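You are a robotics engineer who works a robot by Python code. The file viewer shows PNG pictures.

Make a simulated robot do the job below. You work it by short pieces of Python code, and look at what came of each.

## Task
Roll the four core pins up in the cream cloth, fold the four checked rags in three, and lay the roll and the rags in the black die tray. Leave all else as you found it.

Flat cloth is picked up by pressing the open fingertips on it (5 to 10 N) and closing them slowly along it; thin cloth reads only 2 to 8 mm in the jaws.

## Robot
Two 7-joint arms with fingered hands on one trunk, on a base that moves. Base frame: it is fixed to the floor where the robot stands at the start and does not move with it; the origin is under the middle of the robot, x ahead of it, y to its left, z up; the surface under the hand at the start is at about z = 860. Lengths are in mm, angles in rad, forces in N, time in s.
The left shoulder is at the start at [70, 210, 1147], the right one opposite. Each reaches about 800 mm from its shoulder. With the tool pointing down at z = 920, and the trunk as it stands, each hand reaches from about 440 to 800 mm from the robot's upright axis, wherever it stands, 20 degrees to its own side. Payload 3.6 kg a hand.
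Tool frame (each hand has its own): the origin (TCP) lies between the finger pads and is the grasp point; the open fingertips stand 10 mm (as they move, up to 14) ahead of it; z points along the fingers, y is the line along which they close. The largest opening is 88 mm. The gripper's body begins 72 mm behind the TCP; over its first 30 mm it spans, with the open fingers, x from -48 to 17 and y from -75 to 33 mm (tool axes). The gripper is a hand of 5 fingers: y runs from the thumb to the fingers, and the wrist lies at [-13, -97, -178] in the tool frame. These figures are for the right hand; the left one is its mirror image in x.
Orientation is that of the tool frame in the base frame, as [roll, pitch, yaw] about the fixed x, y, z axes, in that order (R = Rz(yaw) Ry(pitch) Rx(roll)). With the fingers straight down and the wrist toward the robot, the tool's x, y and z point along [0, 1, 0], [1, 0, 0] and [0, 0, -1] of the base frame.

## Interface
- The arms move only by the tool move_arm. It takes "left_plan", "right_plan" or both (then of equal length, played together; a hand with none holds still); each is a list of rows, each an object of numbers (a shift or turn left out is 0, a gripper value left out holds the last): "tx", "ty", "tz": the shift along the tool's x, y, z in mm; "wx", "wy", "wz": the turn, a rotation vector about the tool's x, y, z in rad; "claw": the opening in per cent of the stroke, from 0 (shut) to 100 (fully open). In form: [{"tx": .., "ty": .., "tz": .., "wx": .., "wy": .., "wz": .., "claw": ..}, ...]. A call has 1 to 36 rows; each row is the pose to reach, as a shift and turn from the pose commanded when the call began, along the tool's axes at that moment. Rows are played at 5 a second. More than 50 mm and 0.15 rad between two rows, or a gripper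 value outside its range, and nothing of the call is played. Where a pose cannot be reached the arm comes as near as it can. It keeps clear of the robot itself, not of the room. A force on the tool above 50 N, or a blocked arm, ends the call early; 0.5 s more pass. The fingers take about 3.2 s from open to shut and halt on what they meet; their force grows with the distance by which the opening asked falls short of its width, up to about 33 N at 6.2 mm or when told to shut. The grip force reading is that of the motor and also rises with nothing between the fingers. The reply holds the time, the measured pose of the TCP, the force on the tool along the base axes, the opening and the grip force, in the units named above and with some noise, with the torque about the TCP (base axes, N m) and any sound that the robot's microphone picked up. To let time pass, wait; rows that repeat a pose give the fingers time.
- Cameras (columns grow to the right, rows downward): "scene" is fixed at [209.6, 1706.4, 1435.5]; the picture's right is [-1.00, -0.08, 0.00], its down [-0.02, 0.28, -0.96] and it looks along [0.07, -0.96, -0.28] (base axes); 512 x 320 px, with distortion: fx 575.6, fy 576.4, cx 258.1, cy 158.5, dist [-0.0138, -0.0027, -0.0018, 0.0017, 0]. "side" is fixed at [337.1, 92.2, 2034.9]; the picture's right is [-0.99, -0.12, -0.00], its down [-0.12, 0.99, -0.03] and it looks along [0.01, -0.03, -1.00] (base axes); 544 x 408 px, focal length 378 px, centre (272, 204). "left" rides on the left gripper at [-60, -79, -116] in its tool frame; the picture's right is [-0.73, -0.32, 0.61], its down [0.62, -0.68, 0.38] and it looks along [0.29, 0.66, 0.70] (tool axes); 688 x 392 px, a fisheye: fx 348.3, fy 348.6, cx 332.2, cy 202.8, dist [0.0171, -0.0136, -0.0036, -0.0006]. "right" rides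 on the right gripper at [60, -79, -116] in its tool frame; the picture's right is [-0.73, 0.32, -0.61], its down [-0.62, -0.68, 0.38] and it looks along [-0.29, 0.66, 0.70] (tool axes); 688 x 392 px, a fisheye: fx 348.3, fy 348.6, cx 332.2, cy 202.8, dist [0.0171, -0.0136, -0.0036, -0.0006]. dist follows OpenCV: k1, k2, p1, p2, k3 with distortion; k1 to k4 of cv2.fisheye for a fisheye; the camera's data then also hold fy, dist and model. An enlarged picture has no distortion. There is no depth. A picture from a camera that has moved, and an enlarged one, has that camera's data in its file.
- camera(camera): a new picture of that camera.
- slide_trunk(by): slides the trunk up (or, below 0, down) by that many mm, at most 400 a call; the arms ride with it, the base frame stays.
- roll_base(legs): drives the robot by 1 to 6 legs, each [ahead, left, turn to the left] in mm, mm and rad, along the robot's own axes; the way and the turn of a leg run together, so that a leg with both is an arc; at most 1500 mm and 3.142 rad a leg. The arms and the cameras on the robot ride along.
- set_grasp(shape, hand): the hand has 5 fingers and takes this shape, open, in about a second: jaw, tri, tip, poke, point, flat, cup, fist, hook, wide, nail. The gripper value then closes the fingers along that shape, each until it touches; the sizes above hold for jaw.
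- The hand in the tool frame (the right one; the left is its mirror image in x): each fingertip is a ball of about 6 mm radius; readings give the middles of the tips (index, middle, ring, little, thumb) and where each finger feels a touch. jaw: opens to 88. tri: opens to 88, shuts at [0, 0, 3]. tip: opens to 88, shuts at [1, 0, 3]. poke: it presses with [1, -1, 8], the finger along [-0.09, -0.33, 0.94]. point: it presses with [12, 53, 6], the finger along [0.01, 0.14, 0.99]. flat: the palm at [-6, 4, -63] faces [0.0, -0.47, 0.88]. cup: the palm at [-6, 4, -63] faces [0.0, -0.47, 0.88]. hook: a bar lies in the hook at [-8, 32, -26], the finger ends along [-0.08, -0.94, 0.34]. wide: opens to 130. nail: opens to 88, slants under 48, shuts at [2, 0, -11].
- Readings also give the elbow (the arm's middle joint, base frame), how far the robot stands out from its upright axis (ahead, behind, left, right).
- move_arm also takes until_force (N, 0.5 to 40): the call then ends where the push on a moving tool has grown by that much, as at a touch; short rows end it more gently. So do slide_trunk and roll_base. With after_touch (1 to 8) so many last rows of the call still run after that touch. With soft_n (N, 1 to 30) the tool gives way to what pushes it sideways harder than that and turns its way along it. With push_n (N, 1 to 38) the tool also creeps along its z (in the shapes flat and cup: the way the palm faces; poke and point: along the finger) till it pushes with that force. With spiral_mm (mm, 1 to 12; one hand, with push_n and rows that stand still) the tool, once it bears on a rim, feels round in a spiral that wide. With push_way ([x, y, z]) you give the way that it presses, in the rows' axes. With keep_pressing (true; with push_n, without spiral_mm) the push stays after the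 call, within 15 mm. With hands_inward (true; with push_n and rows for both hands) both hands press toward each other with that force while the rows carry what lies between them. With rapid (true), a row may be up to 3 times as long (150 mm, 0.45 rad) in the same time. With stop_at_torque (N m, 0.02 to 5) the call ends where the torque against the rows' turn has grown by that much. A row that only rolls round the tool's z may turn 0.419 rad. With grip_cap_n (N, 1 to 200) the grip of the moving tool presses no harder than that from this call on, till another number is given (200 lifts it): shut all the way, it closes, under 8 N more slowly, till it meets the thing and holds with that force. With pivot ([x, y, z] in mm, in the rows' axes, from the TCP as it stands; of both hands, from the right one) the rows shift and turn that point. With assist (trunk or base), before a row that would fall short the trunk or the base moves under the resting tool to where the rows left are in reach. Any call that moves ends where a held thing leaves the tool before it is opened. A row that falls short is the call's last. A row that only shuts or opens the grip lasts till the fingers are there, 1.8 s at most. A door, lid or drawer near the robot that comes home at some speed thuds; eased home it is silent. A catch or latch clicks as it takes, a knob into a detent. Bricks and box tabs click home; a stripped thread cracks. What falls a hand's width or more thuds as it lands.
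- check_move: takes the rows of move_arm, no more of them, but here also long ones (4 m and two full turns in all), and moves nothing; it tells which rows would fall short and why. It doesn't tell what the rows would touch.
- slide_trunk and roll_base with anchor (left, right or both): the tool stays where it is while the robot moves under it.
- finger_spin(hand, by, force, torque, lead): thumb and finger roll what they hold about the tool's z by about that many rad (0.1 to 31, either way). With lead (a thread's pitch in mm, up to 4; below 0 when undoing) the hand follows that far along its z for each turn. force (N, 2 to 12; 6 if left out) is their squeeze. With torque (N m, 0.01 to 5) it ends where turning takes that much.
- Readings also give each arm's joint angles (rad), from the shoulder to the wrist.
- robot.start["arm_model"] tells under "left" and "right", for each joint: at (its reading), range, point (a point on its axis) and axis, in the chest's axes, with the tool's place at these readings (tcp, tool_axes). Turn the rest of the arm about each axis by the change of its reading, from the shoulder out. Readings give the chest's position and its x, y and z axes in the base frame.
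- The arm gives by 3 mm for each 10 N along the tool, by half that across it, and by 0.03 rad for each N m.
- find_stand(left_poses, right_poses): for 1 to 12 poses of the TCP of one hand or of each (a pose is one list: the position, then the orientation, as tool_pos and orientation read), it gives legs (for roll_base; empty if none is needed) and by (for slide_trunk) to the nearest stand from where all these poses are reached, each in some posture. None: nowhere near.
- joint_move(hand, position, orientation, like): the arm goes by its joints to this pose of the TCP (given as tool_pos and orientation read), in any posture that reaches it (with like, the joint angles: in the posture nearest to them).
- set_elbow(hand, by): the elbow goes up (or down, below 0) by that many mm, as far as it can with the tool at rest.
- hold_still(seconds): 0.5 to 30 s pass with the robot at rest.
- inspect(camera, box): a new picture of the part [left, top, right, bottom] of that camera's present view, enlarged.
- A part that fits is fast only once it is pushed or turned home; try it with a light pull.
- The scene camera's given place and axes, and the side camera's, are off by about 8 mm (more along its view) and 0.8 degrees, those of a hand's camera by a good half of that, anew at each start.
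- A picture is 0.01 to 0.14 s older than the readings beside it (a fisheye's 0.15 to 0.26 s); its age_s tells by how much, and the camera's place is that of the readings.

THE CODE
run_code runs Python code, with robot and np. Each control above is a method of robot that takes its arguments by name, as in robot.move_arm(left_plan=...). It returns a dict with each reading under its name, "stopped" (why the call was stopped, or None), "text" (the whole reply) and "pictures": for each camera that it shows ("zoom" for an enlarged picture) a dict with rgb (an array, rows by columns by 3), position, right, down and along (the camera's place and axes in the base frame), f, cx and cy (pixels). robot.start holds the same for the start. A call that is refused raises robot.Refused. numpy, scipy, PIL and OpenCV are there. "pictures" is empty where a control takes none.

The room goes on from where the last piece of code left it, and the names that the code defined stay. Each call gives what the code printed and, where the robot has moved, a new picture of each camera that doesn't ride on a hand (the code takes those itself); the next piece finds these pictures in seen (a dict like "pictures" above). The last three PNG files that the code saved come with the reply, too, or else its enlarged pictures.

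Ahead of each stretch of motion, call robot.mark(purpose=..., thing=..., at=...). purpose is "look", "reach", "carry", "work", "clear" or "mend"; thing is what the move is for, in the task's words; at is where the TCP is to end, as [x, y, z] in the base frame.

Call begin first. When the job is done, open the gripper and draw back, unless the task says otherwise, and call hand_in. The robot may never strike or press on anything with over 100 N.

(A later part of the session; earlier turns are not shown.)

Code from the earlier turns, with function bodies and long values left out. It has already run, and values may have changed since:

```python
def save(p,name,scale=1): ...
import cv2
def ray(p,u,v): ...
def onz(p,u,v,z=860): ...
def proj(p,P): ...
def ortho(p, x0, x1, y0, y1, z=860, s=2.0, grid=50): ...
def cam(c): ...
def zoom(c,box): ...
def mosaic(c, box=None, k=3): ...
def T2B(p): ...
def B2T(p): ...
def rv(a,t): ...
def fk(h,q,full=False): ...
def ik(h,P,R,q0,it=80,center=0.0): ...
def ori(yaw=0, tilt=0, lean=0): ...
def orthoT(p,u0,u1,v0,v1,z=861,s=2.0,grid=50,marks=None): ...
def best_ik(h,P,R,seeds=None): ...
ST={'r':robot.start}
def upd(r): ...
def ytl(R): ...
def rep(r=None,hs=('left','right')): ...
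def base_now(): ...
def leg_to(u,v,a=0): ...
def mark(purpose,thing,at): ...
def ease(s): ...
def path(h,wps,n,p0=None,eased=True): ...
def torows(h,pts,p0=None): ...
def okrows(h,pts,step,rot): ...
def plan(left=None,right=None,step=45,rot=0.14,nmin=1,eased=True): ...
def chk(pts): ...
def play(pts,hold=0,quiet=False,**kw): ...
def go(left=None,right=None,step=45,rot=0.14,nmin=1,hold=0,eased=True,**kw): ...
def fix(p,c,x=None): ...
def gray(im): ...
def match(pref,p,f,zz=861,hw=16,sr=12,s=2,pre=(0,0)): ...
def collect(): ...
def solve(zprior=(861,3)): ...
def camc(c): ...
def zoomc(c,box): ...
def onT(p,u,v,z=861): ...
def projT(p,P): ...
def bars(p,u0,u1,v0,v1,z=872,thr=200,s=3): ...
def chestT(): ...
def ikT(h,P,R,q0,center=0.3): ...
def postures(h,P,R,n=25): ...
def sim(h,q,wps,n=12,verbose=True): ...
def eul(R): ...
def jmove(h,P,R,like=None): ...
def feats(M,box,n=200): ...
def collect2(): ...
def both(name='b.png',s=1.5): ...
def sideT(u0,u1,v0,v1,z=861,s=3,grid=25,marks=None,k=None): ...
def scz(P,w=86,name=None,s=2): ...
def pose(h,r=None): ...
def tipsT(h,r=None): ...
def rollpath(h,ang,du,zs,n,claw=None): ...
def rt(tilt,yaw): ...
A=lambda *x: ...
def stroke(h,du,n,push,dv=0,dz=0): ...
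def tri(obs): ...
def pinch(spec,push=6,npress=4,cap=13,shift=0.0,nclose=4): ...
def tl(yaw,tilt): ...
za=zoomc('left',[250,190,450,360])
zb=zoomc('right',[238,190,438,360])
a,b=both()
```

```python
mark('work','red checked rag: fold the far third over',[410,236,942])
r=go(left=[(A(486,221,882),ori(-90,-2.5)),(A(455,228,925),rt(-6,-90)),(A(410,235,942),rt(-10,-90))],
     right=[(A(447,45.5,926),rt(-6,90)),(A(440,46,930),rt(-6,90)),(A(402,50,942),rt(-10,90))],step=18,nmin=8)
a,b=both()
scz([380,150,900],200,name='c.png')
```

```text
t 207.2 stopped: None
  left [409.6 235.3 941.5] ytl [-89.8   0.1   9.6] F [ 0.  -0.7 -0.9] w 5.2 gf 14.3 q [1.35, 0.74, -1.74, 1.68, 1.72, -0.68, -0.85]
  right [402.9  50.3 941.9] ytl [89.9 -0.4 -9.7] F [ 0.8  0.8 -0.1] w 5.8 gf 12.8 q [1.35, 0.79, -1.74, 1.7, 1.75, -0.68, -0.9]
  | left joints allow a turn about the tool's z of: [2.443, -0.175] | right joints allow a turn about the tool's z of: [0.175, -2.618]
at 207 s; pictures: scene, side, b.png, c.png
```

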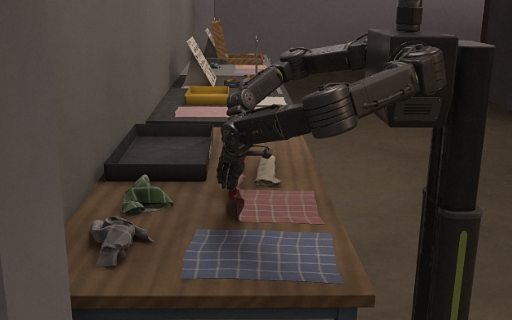

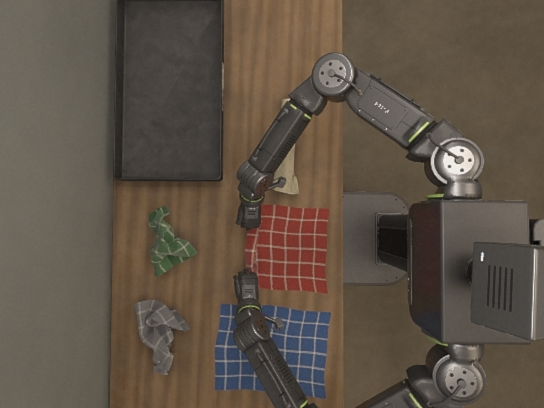

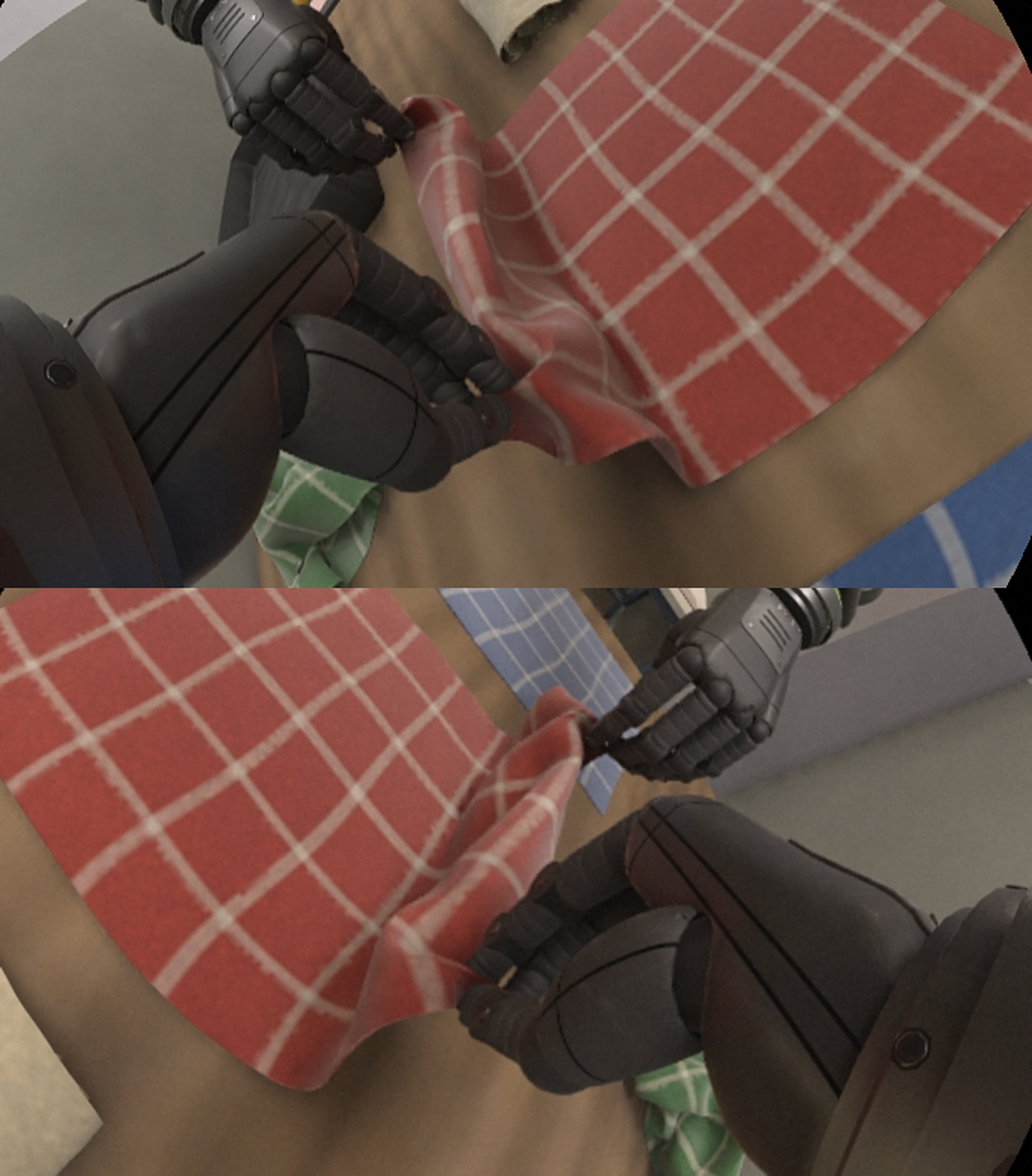

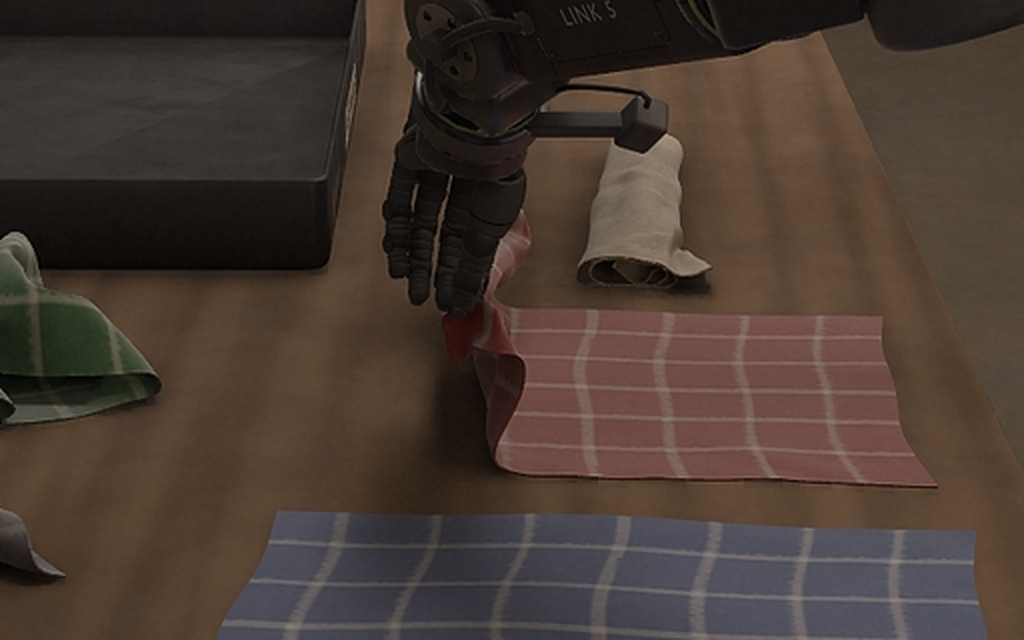

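```python
pts=plan(left=[(A(345,240,922),rt(-25,-90)),(A(303,242,884),rt(-38,-90))],
     right=[(A(336,54,922),rt(-25,90)),(A(293,55,884),rt(-38,90))],step=22,nmin=7)
c=chk(pts)
```

```text
check: every row is in reach
left fingertips at the last pose, as now bent (base frame): [[273.0, 266.0, 879.0], [281.0, 271.0, 888.0], [292.0, 273.0, 897.0], [295.0, 273.0, 914.0], [274.0, 276.0, 884.0]]
right fingertips at the last pose, as now bent (base frame): [[282.0, 96.0, 877.0], [293.0, 96.0, 886.0], [303.0, 94.0, 896.0], [306.0, 96.0, 913.0], [284.0, 85.0, 882.0]]
at 207 s; pictures: scene, side
```

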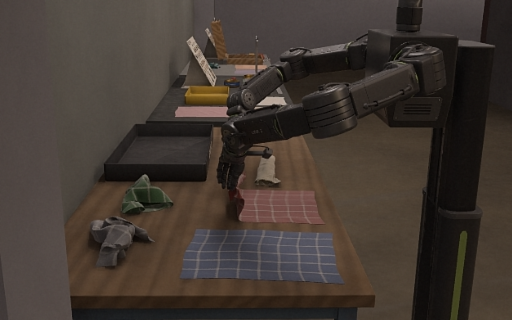

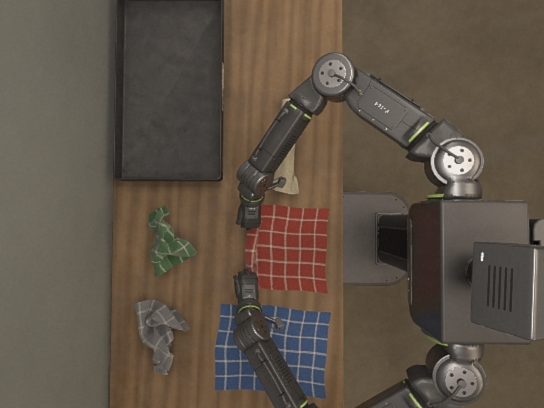

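```python
mark('work','red checked rag: fold the far third over',[303,242,884])
r=play(pts)
a,b=both()
scz([330,150,880],160,name='c.png')
save(sideT(130,450,-10,320,s=3,grid=25),'s.png')
```

```text
t 209.3 stopped: None
  left [302.7 242.1 883.2] ytl [-90.4  -0.1  37.9] F [ 0.7 -1.7 -1.4] w 5.2 gf 13.7 q [0.79, 0.98, -1.59, 2.17, 0.16, -0.54, -0.06]
  right [292.5  54.1 883.8] ytl [ 90.    0.3 -38.2] F [ 0.8 -0.2  0.3] w 5.8 gf 13.1 q [0.79, 1.0, -1.62, 2.2, 0.11, -0.56, -0.03]
  | left joints allow a turn about the tool's z of: [2.967, -2.793] | right joints allow a turn about the tool's z of: [2.793, -2.793]
at 209 s; pictures: scene, side, b.png, c.png, s.png
```

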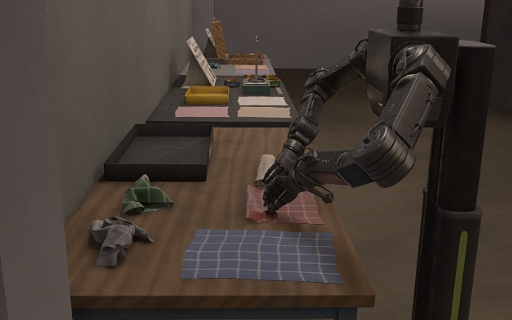

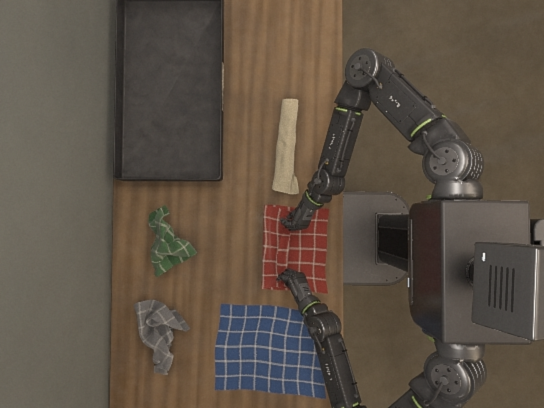

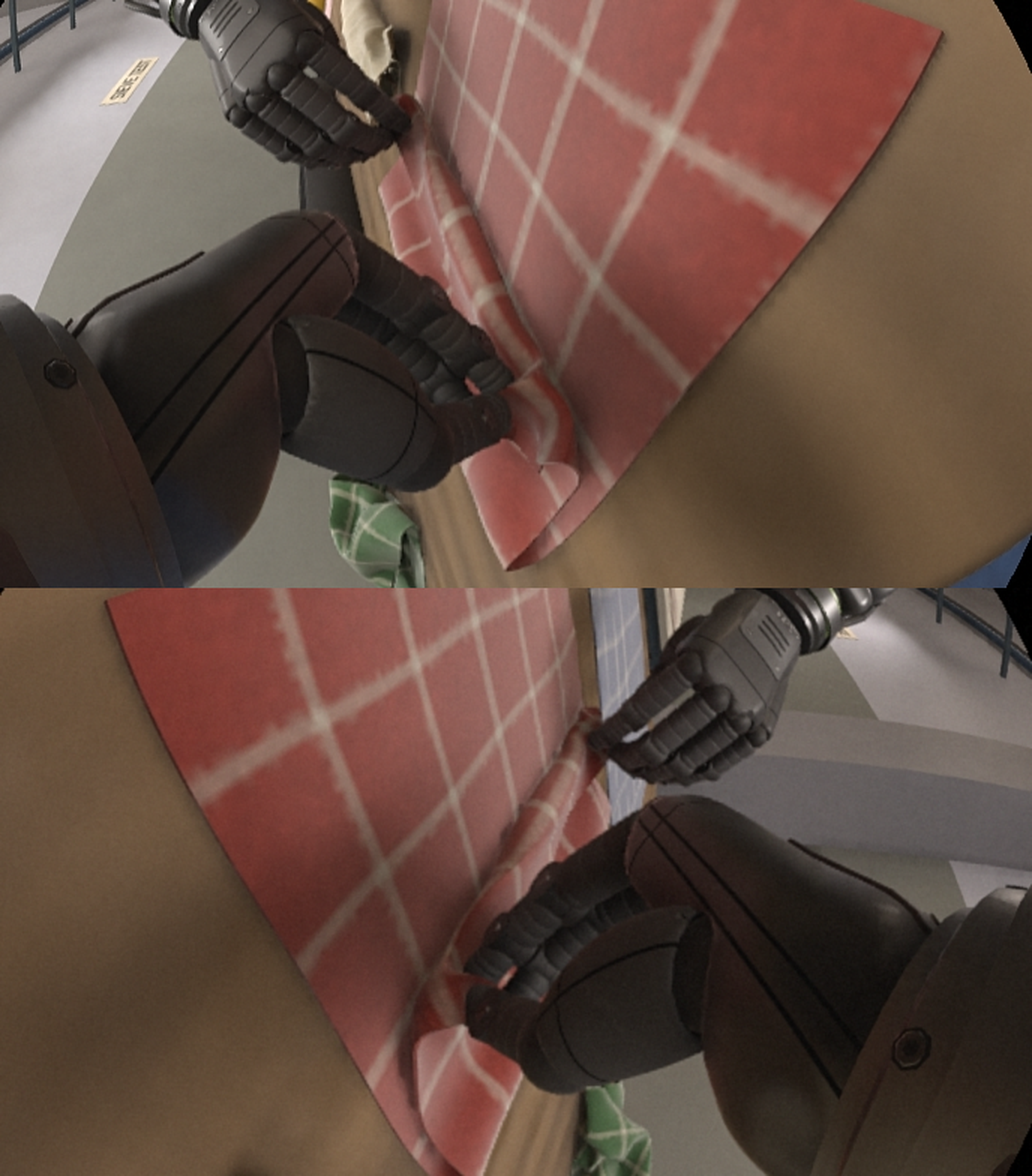

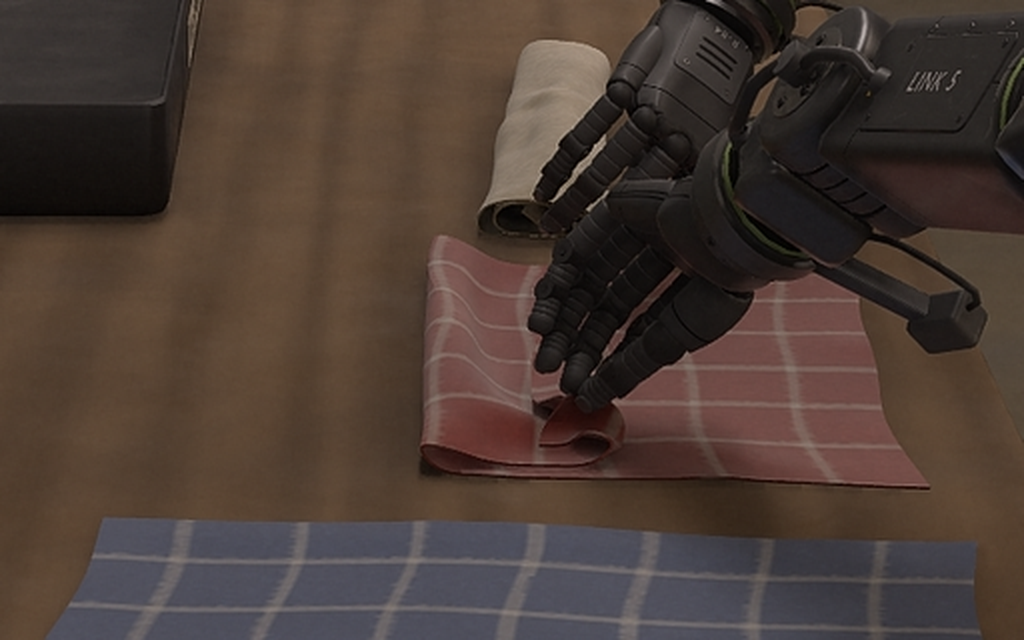

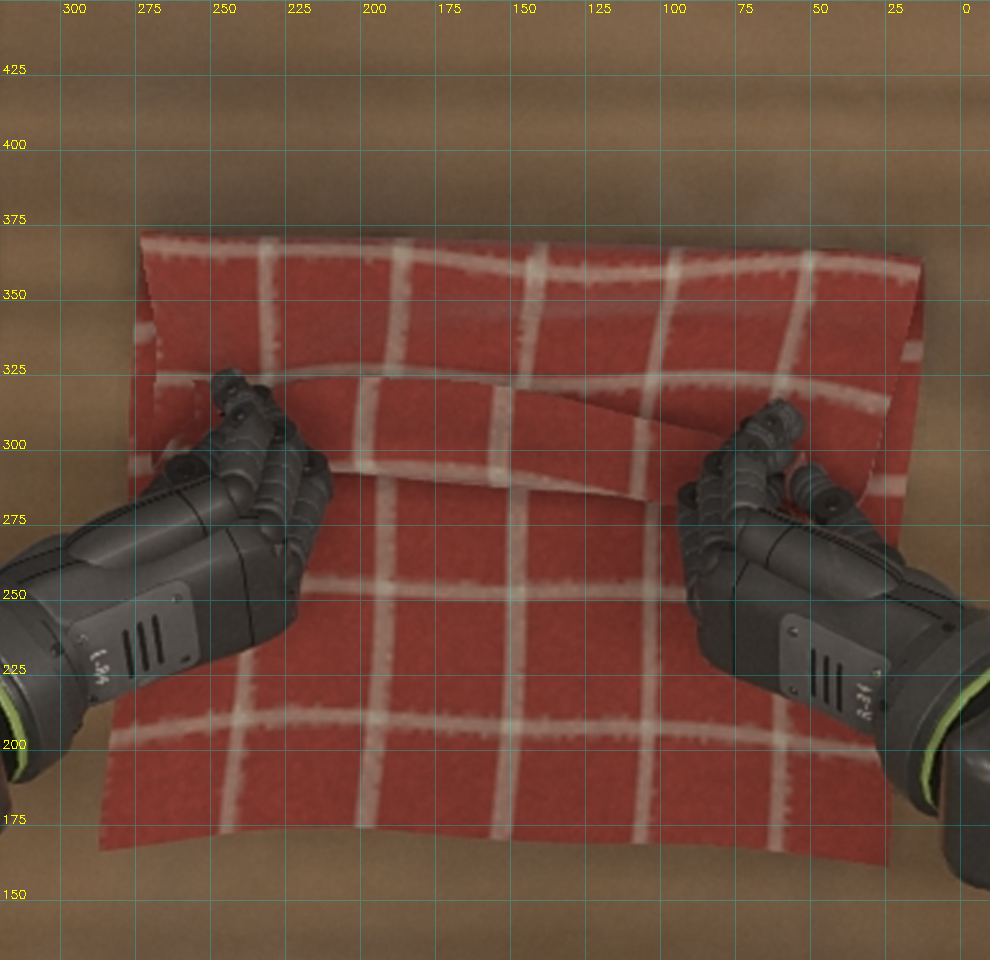

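```python
def two(u,z,tilt,vc=146,sp=187,sk=2.5,claw=None):
    return (A(u+sk,vc+sp/2,z),rt(tilt,-90),claw),(A(u-sk,vc-sp/2,z),rt(tilt,90),claw)
def twoplan(W,**kw):
    return plan(left=[w[0] for w in W],right=[w[1] for w in W],**kw)
W=[two(296,960,-32,145),two(258,1050,-20,146),two(200,1010,-12,149),two(150,965,-5,151),two(215,935,0,148),two(266,882,0,146)]
pts=twoplan(W,step=30)
print(len(pts['left'])); c=chk(pts)
print([l for l in ST['r']['text'].split('\n') if 'stands out' in l or 'chest' in l])
```

```text
23
check: left hand would fall short: row 11, 12, 13, 14, 15, 16 (row 11: joint 4 at its end (1 is at the shoulder); short by 28.0 mm and 0.052 rad; another posture of the arm reaches the last pose; with assist the robot looks for a place from which the rows are in reach)
right hand would fall short: row 10, 11, 12, 13, 14, 15, 16 (row 10: joint 4 at its end (1 is at the shoulder); short by 9.0 mm and 0.017 rad; another posture of the arm reaches the last pose; with assist the robot looks for a place from which the rows are in reach)
left fingertips at the last pose, as now bent (base frame): [[236.0, 259.0, 879.0], [249.0, 265.0, 881.0], [262.0, 267.0, 881.0], [275.0, 268.0, 892.0], [240.0, 270.0, 882.0]]
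right fingertips at the last pose, as now bent (base frame): [[250.0, 91.0, 878.0], [264.0, 91.0, 878.0], [279.0, 89.0, 880.0], [291.0, 93.0, 891.0], [255.0, 80.0, 881.0]]
['stands out: [430.0, 270.0, 510.0, 520.0]', 'chest position: [-113.8, 138.6, 1268.2]', 'chest axes: [[0.9936, 0.1132, -0.0022], [-0.1132, 0.9936, 0.0], [0.0022, 0.0002, 1.0]]']
at 209 s; pictures: scene, side
```

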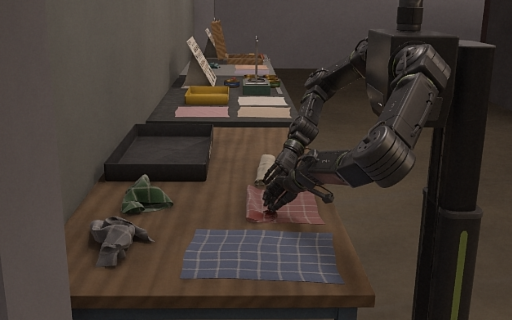

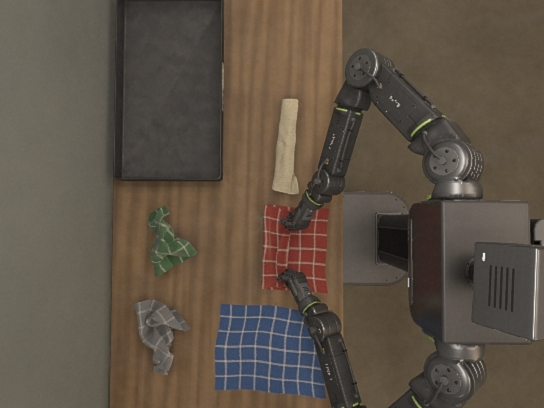

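```python
W=[two(300,960,-30,145),two(300,1035,-15,146),two(270,1010,-10,149),two(240,965,-5,151),two(305,935,0,148),two(356,882,0,146)]
pts=twoplan(W,step=30)
print(len(pts['left'])); c=chk(pts)
print(base_now(), leg_to(-191,151.5))
```

```text
21
check: every row is in reach
left fingertips at the last pose, as now bent (base frame): [[326.0, 270.0, 880.0], [338.0, 276.0, 882.0], [352.0, 278.0, 882.0], [365.0, 279.0, 893.0], [329.0, 281.0, 883.0]]
right fingertips at the last pose, as now bent (base frame): [[340.0, 101.0, 878.0], [354.0, 102.0, 878.0], [368.0, 100.0, 880.0], [381.0, 103.0, 891.0], [344.0, 91.0, 881.0]]
(np.float64(-100.95384228951225), np.float64(151.48076355426878), np.float64(-0.003664746745924319)) [-90.04609217939121, -0.14576175752440998, 0.003664746745924319]
at 209 s; pictures: scene, side
```

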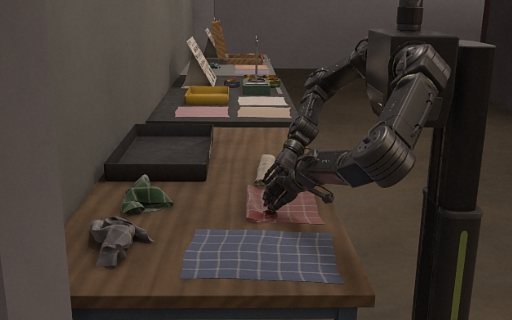

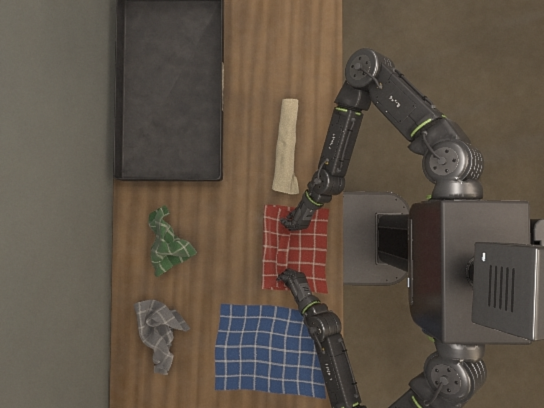

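```python
mark('work','red checked rag: fold in three',[302,240,1028])
r=play(twoplan([two(300,960,-30,145),two(300,1028,-15,146)],step=30))
scz([270,200,930],160,name='c.png')
a,b=both()
```

```text
t 211.4 stopped: None
  left [ 302.2  239.2 1028.4] ytl [-89.9   0.3  15.3] F [ 0.1 -0.9 -0.8] w 5.1 gf 14.2 q [1.41, 1.01, -1.63, 2.29, 1.32, -0.79, -0.35]
  right [ 297.6   53.  1027.3] ytl [ 90.1   0.  -15. ] F [-0.2  0.2 -0.6] w 5.8 gf 12.9 q [1.45, 1.04, -1.69, 2.29, 1.36, -0.76, -0.38]
  | left joints allow a turn about the tool's z of: [3.665, -0.873] | right joints allow a turn about the tool's z of: [0.698, -3.84]
at 212 s; pictures: scene, side, c.png, b.png
```

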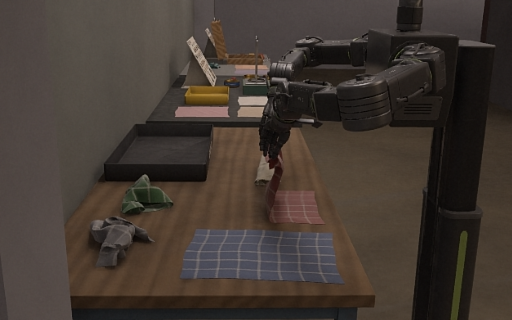

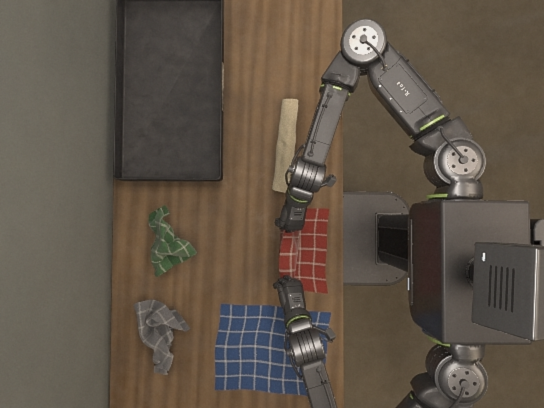

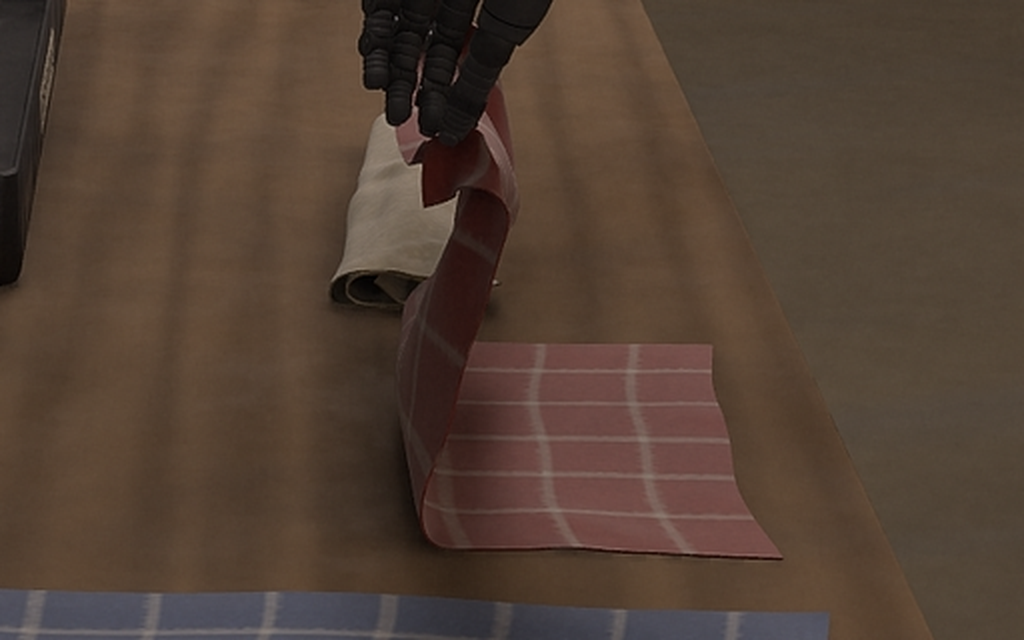

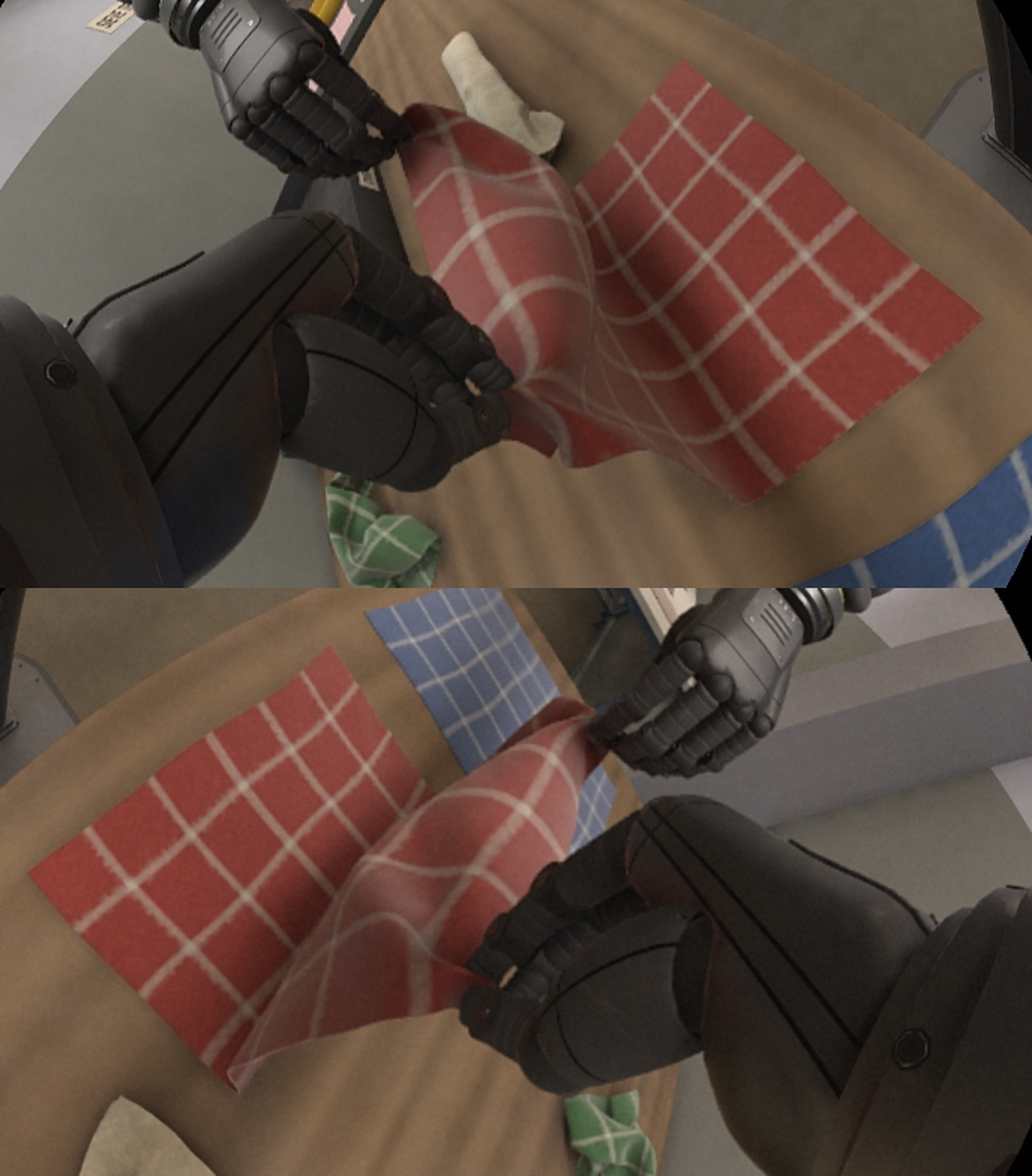

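```python
mark('work','red checked rag: fold in three',[212,240,1028])
r=upd(robot.roll_base(legs=[leg_to(-191,151.5)])); rep(r); print(base_now())
def prof(vplane,name='c.png',u0=100,u1=400,z0=840,z1=1080,s=3):
    p=scz([(u0+u1)/2,vplane,(z0+z1)/2],max((u1-u0),(z1-z0)*1.6)*0.47)
    us=u1-np.arange(int((u1-u0)*s))/s; zs=z1-np.arange(int((z1-z0)*s))/s
    Z,U=np.meshgrid(zs,us,indexing='ij')
    P=T2B(np.stack([U.ravel(),np.full(U.size,vplane),Z.ravel()],-1))
    uv=proj(p,P).astype(np.float32).reshape(U.shape+(2,))
    im=np.ascontiguousarray(cv2.remap(np.ascontiguousarray(p['rgb']).astype(np.uint8),uv[...,0],uv[...,1],cv2.INTER_CUBIC))
    im=np.clip(im.astype(float)*1.5,0,255).astype(np.uint8)
    ov=im.copy()
    gu=range(int(np.ceil(u0/25)*25),u1+1,25); gz=range(860,z1+1,25)
    for x in gu: c=int((u1-x)*s); cv2.line(ov,(c,0),(c,im.shape[0]),(0,255,255),1)
    for z in gz: r_=int((z1-z)*s); cv2.line(ov,(0,r_),(im.shape[1],r_),(0,255,255),1)
    im=cv2.addWeighted(ov,0.2,im,0.8,0)
    for x in gu: cv2.putText(im,str(x),(int((u1-x)*s)+2,12),0,0.4,(255,255,0),1)
    for z in gz: cv2.putText(im,str(z),(2,int((z1-z)*s)-2),0,0.4,(255,255,0),1)
    save(im,name); return p
prof(281)
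a,b=both()
```

```text
t 213.5 stopped: None
  left [ 213.1  240.8 1027.6] ytl [-89.7   0.3  15.3] F [-0.2 -0.3 -0.6] w 5.1 gf 14.0 q [1.41, 1.01, -1.63, 2.29, 1.32, -0.79, -0.35]
  right [ 209.4   54.9 1026.9] ytl [ 90.3  -0.1 -14.9] F [ 0.2 -0.1 -0.4] w 5.8 gf 13.2 q [1.45, 1.04, -1.69, 2.29, 1.36, -0.76, -0.39]
(np.float64(-189.78813549207177), np.float64(151.21932292681052), np.float64(0.0013352532540756717))
at 214 s; pictures: scene, side, c.png, b.png
```

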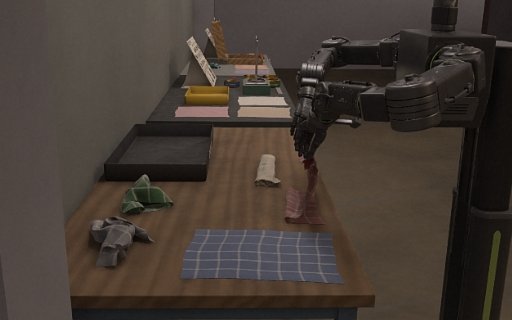

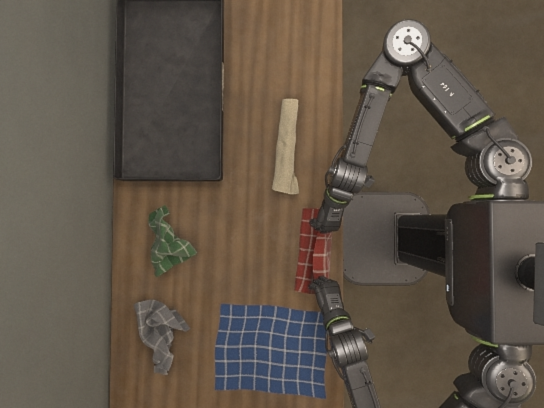

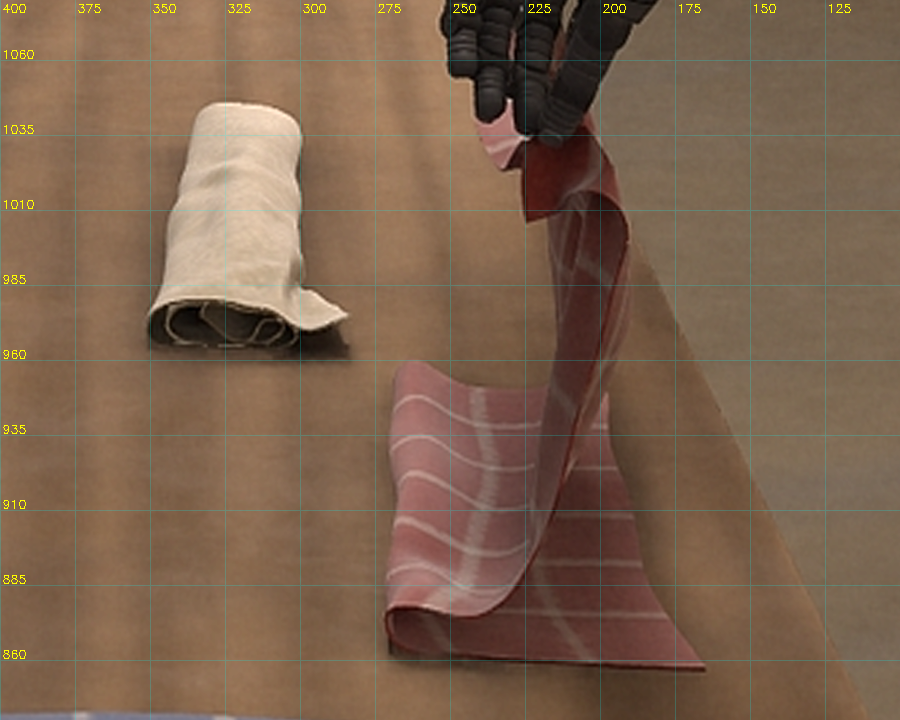

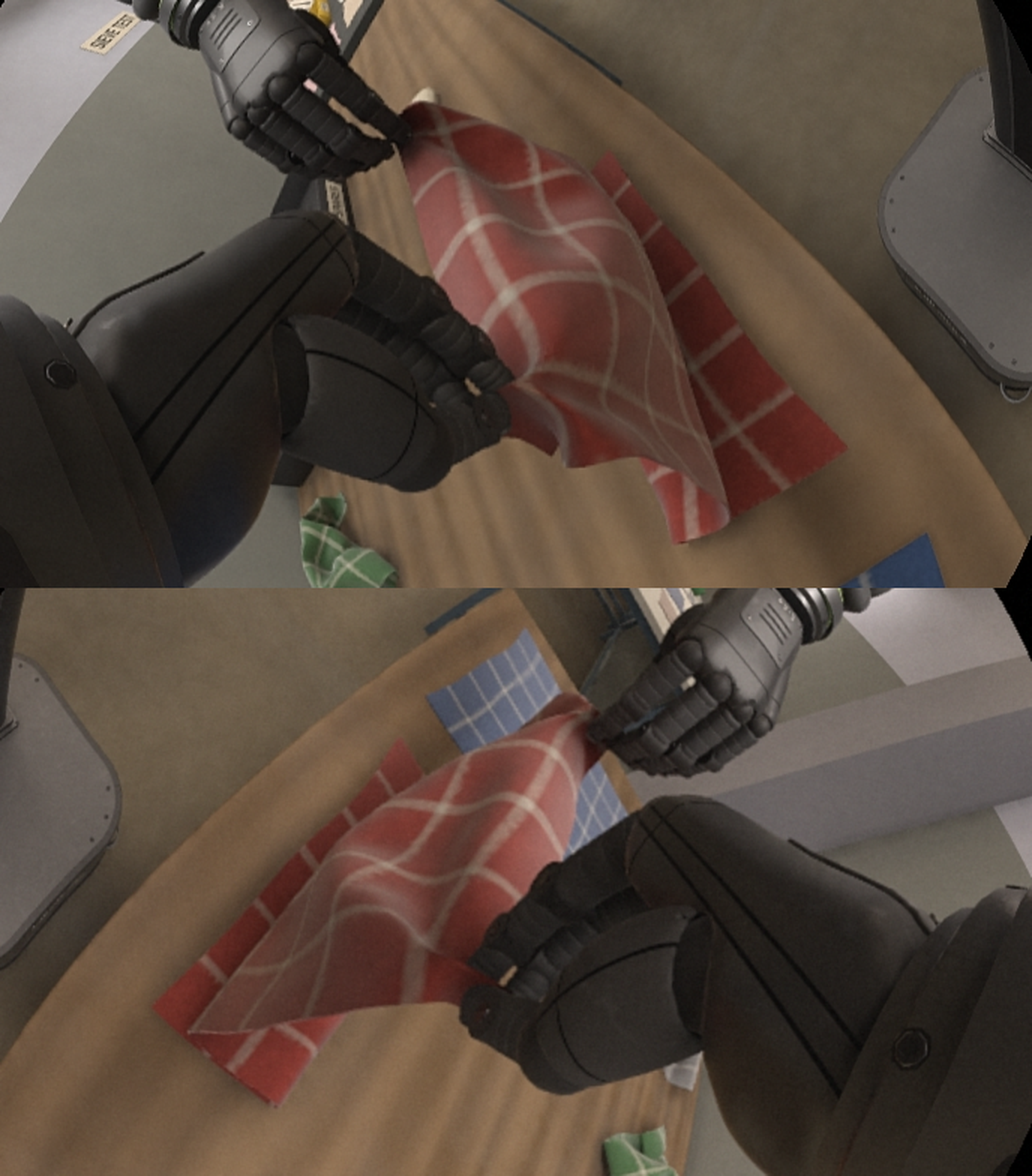

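```python
mark('work','red checked rag: fold in three',[168,243,962])
r=play(twoplan([two(183,992,-10,149,sp=186),two(166,962,-5,150,sp=186)],step=20))
prof(285)
a,b=both()
```

```text
t 215.9 stopped: None
  left [167.4 242.9 962.7] ytl [-89.9   0.2   5. ] F [-0.4 -0.7  0.7] w 5.1 gf 14.4 q [1.26, 1.0, -1.71, 2.25, 1.33, -0.74, -0.37]
  right [163.3  57.3 961.8] ytl [89.8  0.  -5.2] F [ 0.   0.4 -0.2] w 5.8 gf 12.8 q [1.31, 1.02, -1.76, 2.27, 1.31, -0.71, -0.36]
  | left joints allow a turn about the tool's z of: [4.014, -1.222] | right joints allow a turn about the tool's z of: [0.873, -4.014]
at 216 s; pictures: scene, side, c.png, b.png
```

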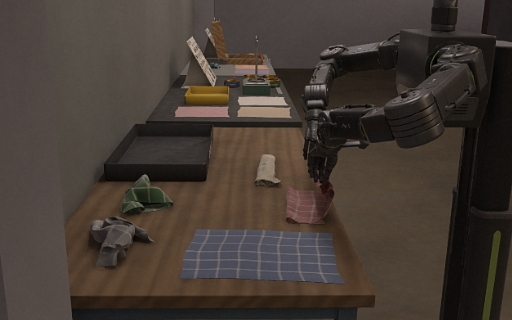

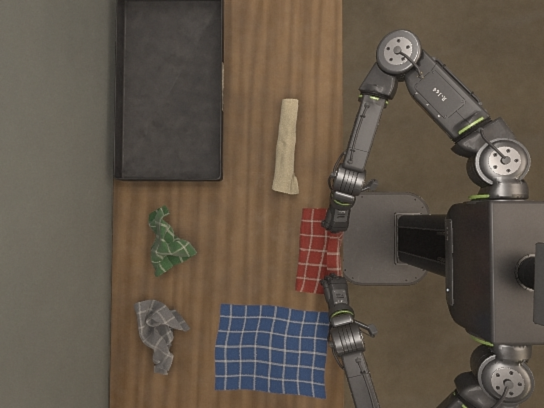

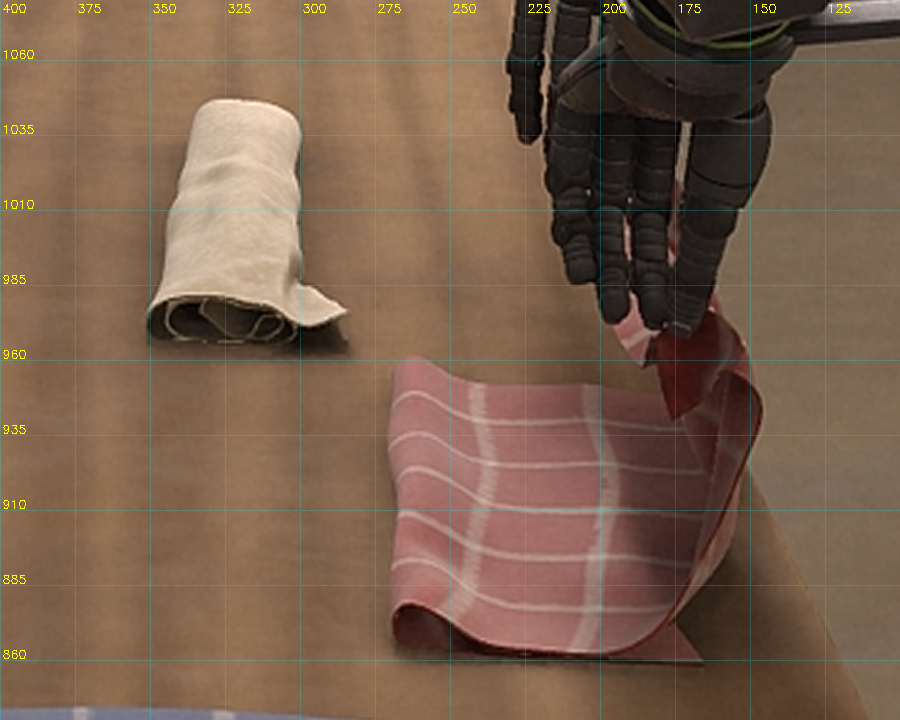

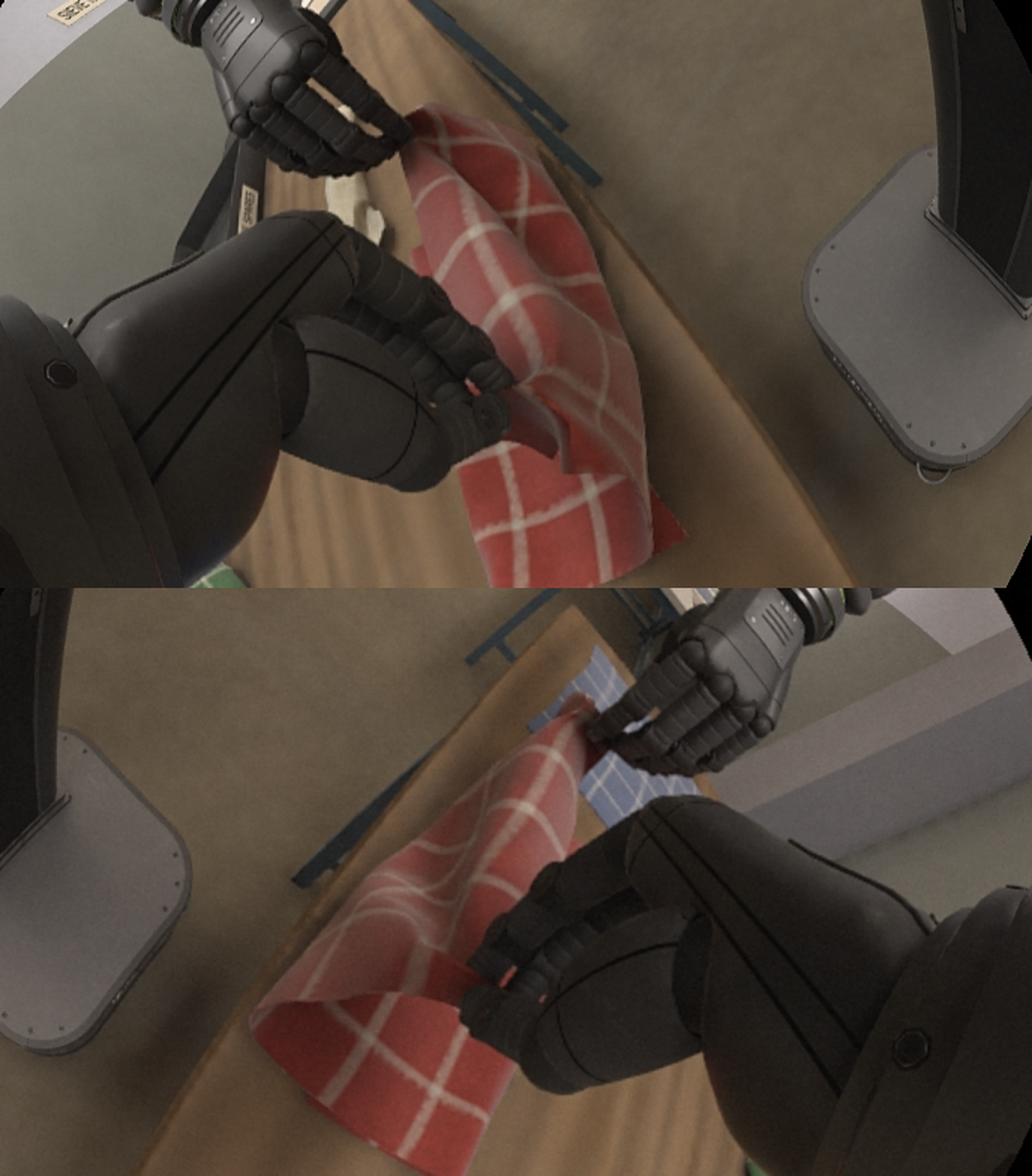

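```python
mark('work','red checked rag: fold in three',[253,240,889])
r=play(twoplan([two(205,925,0,148,sp=186),two(251,889,0,146.5,sp=186)],step=20))
prof(285,z1=980)
save(sideT(130,330,-10,320,s=3,grid=25),'s.png')
a,b=both()
```

```text
t 217.9 stopped: None
  left [253.3 238.9 888.9] ytl [-90.1  -0.1   0.2] F [-1.  -0.2  0.2] w 5.1 gf 13.5 q [1.18, 0.77, -1.7, 1.73, 1.7, -0.71, -0.83]
  right [248.2  53.7 889.2] ytl [90.1 -0.1  0. ] F [-0.2  0.2  0.2] w 5.8 gf 13.2 q [1.22, 0.81, -1.75, 1.75, 1.74, -0.69, -0.85]
  | left joints allow a turn about the tool's z of: [2.443, -1.571] | right joints allow a turn about the tool's z of: [1.571, -2.618]
at 218 s; pictures: scene, side, c.png, s.png, b.png
```

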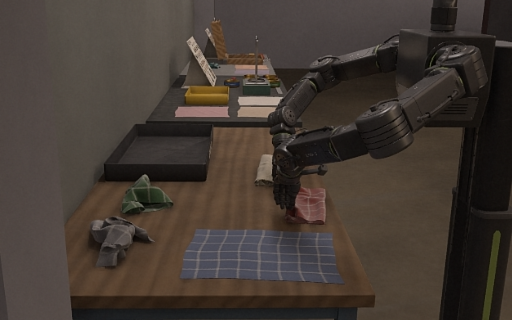

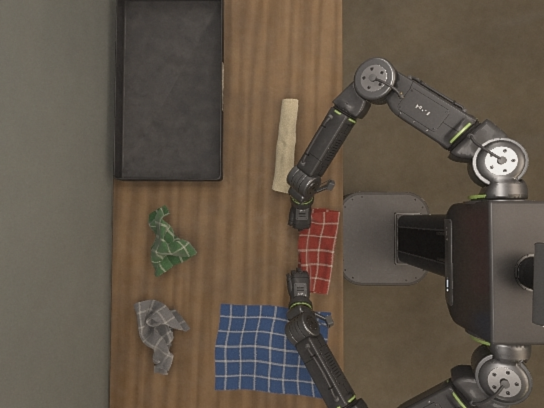

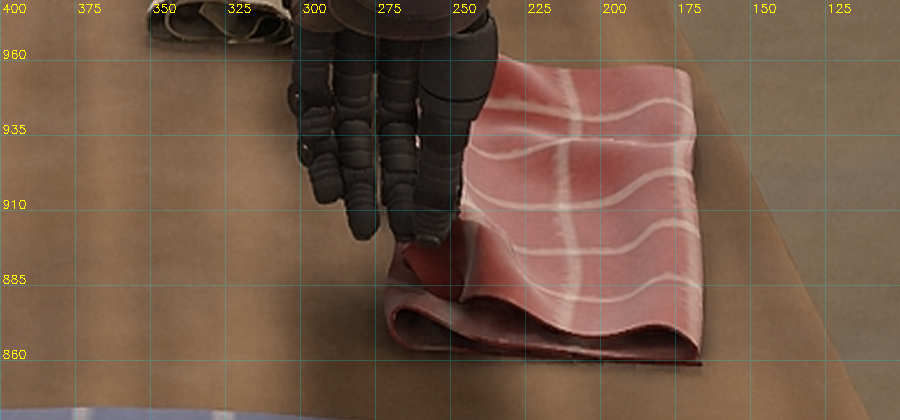

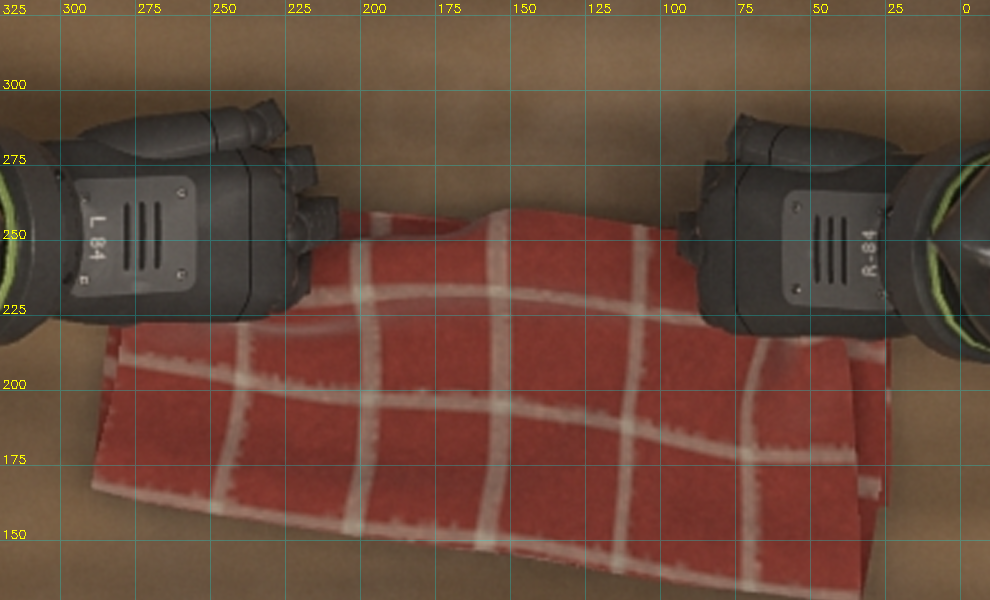

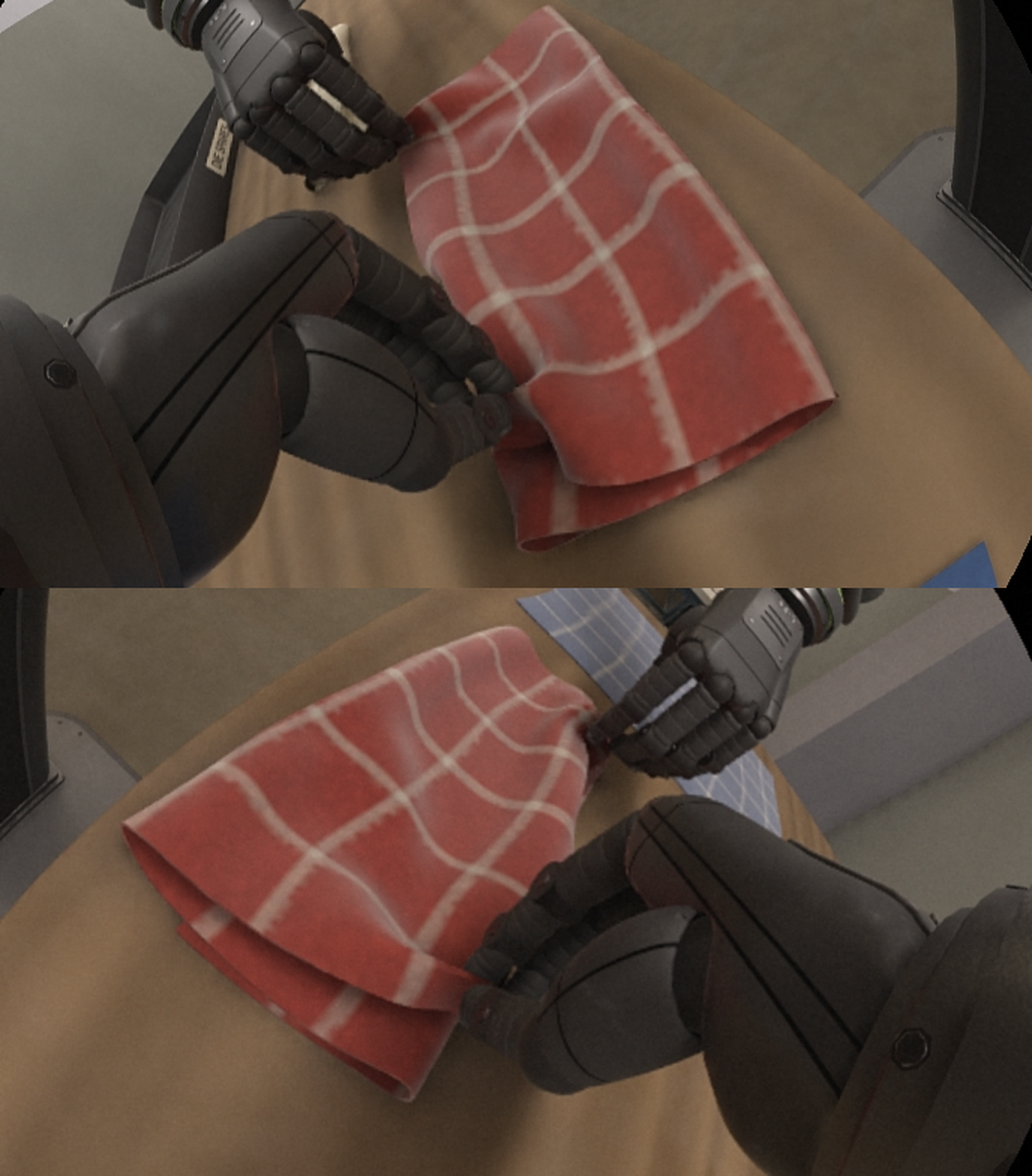

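```python
for nm,(x,y),z in [('fold1 R',(410,1098),866),('bottom corner R',(178,928),861),('fold2 R',(124,827),868)]:
    print(nm,onT(b,x/1.5,(y-588)/1.5,z))
for nm,(x,y),z in [('fold1 L',(522,548),868),('fold2 L',(833,397),864)]:
    print(nm,onT(a,x/1.5,y/1.5,z))
save(orthoT(b,110,320,-20,200,z=866,s=4,grid=25),'o.png')
```

```text
fold1 R [248.4  19.5 866. ]
bottom corner R [164.7  21.  861. ]
fold2 R [134.   30.1 868. ]
fold1 L [271.1 275.1 868. ]
fold2 L [171.4 289.1 864. ]
at 218 s; pictures: o.png
```

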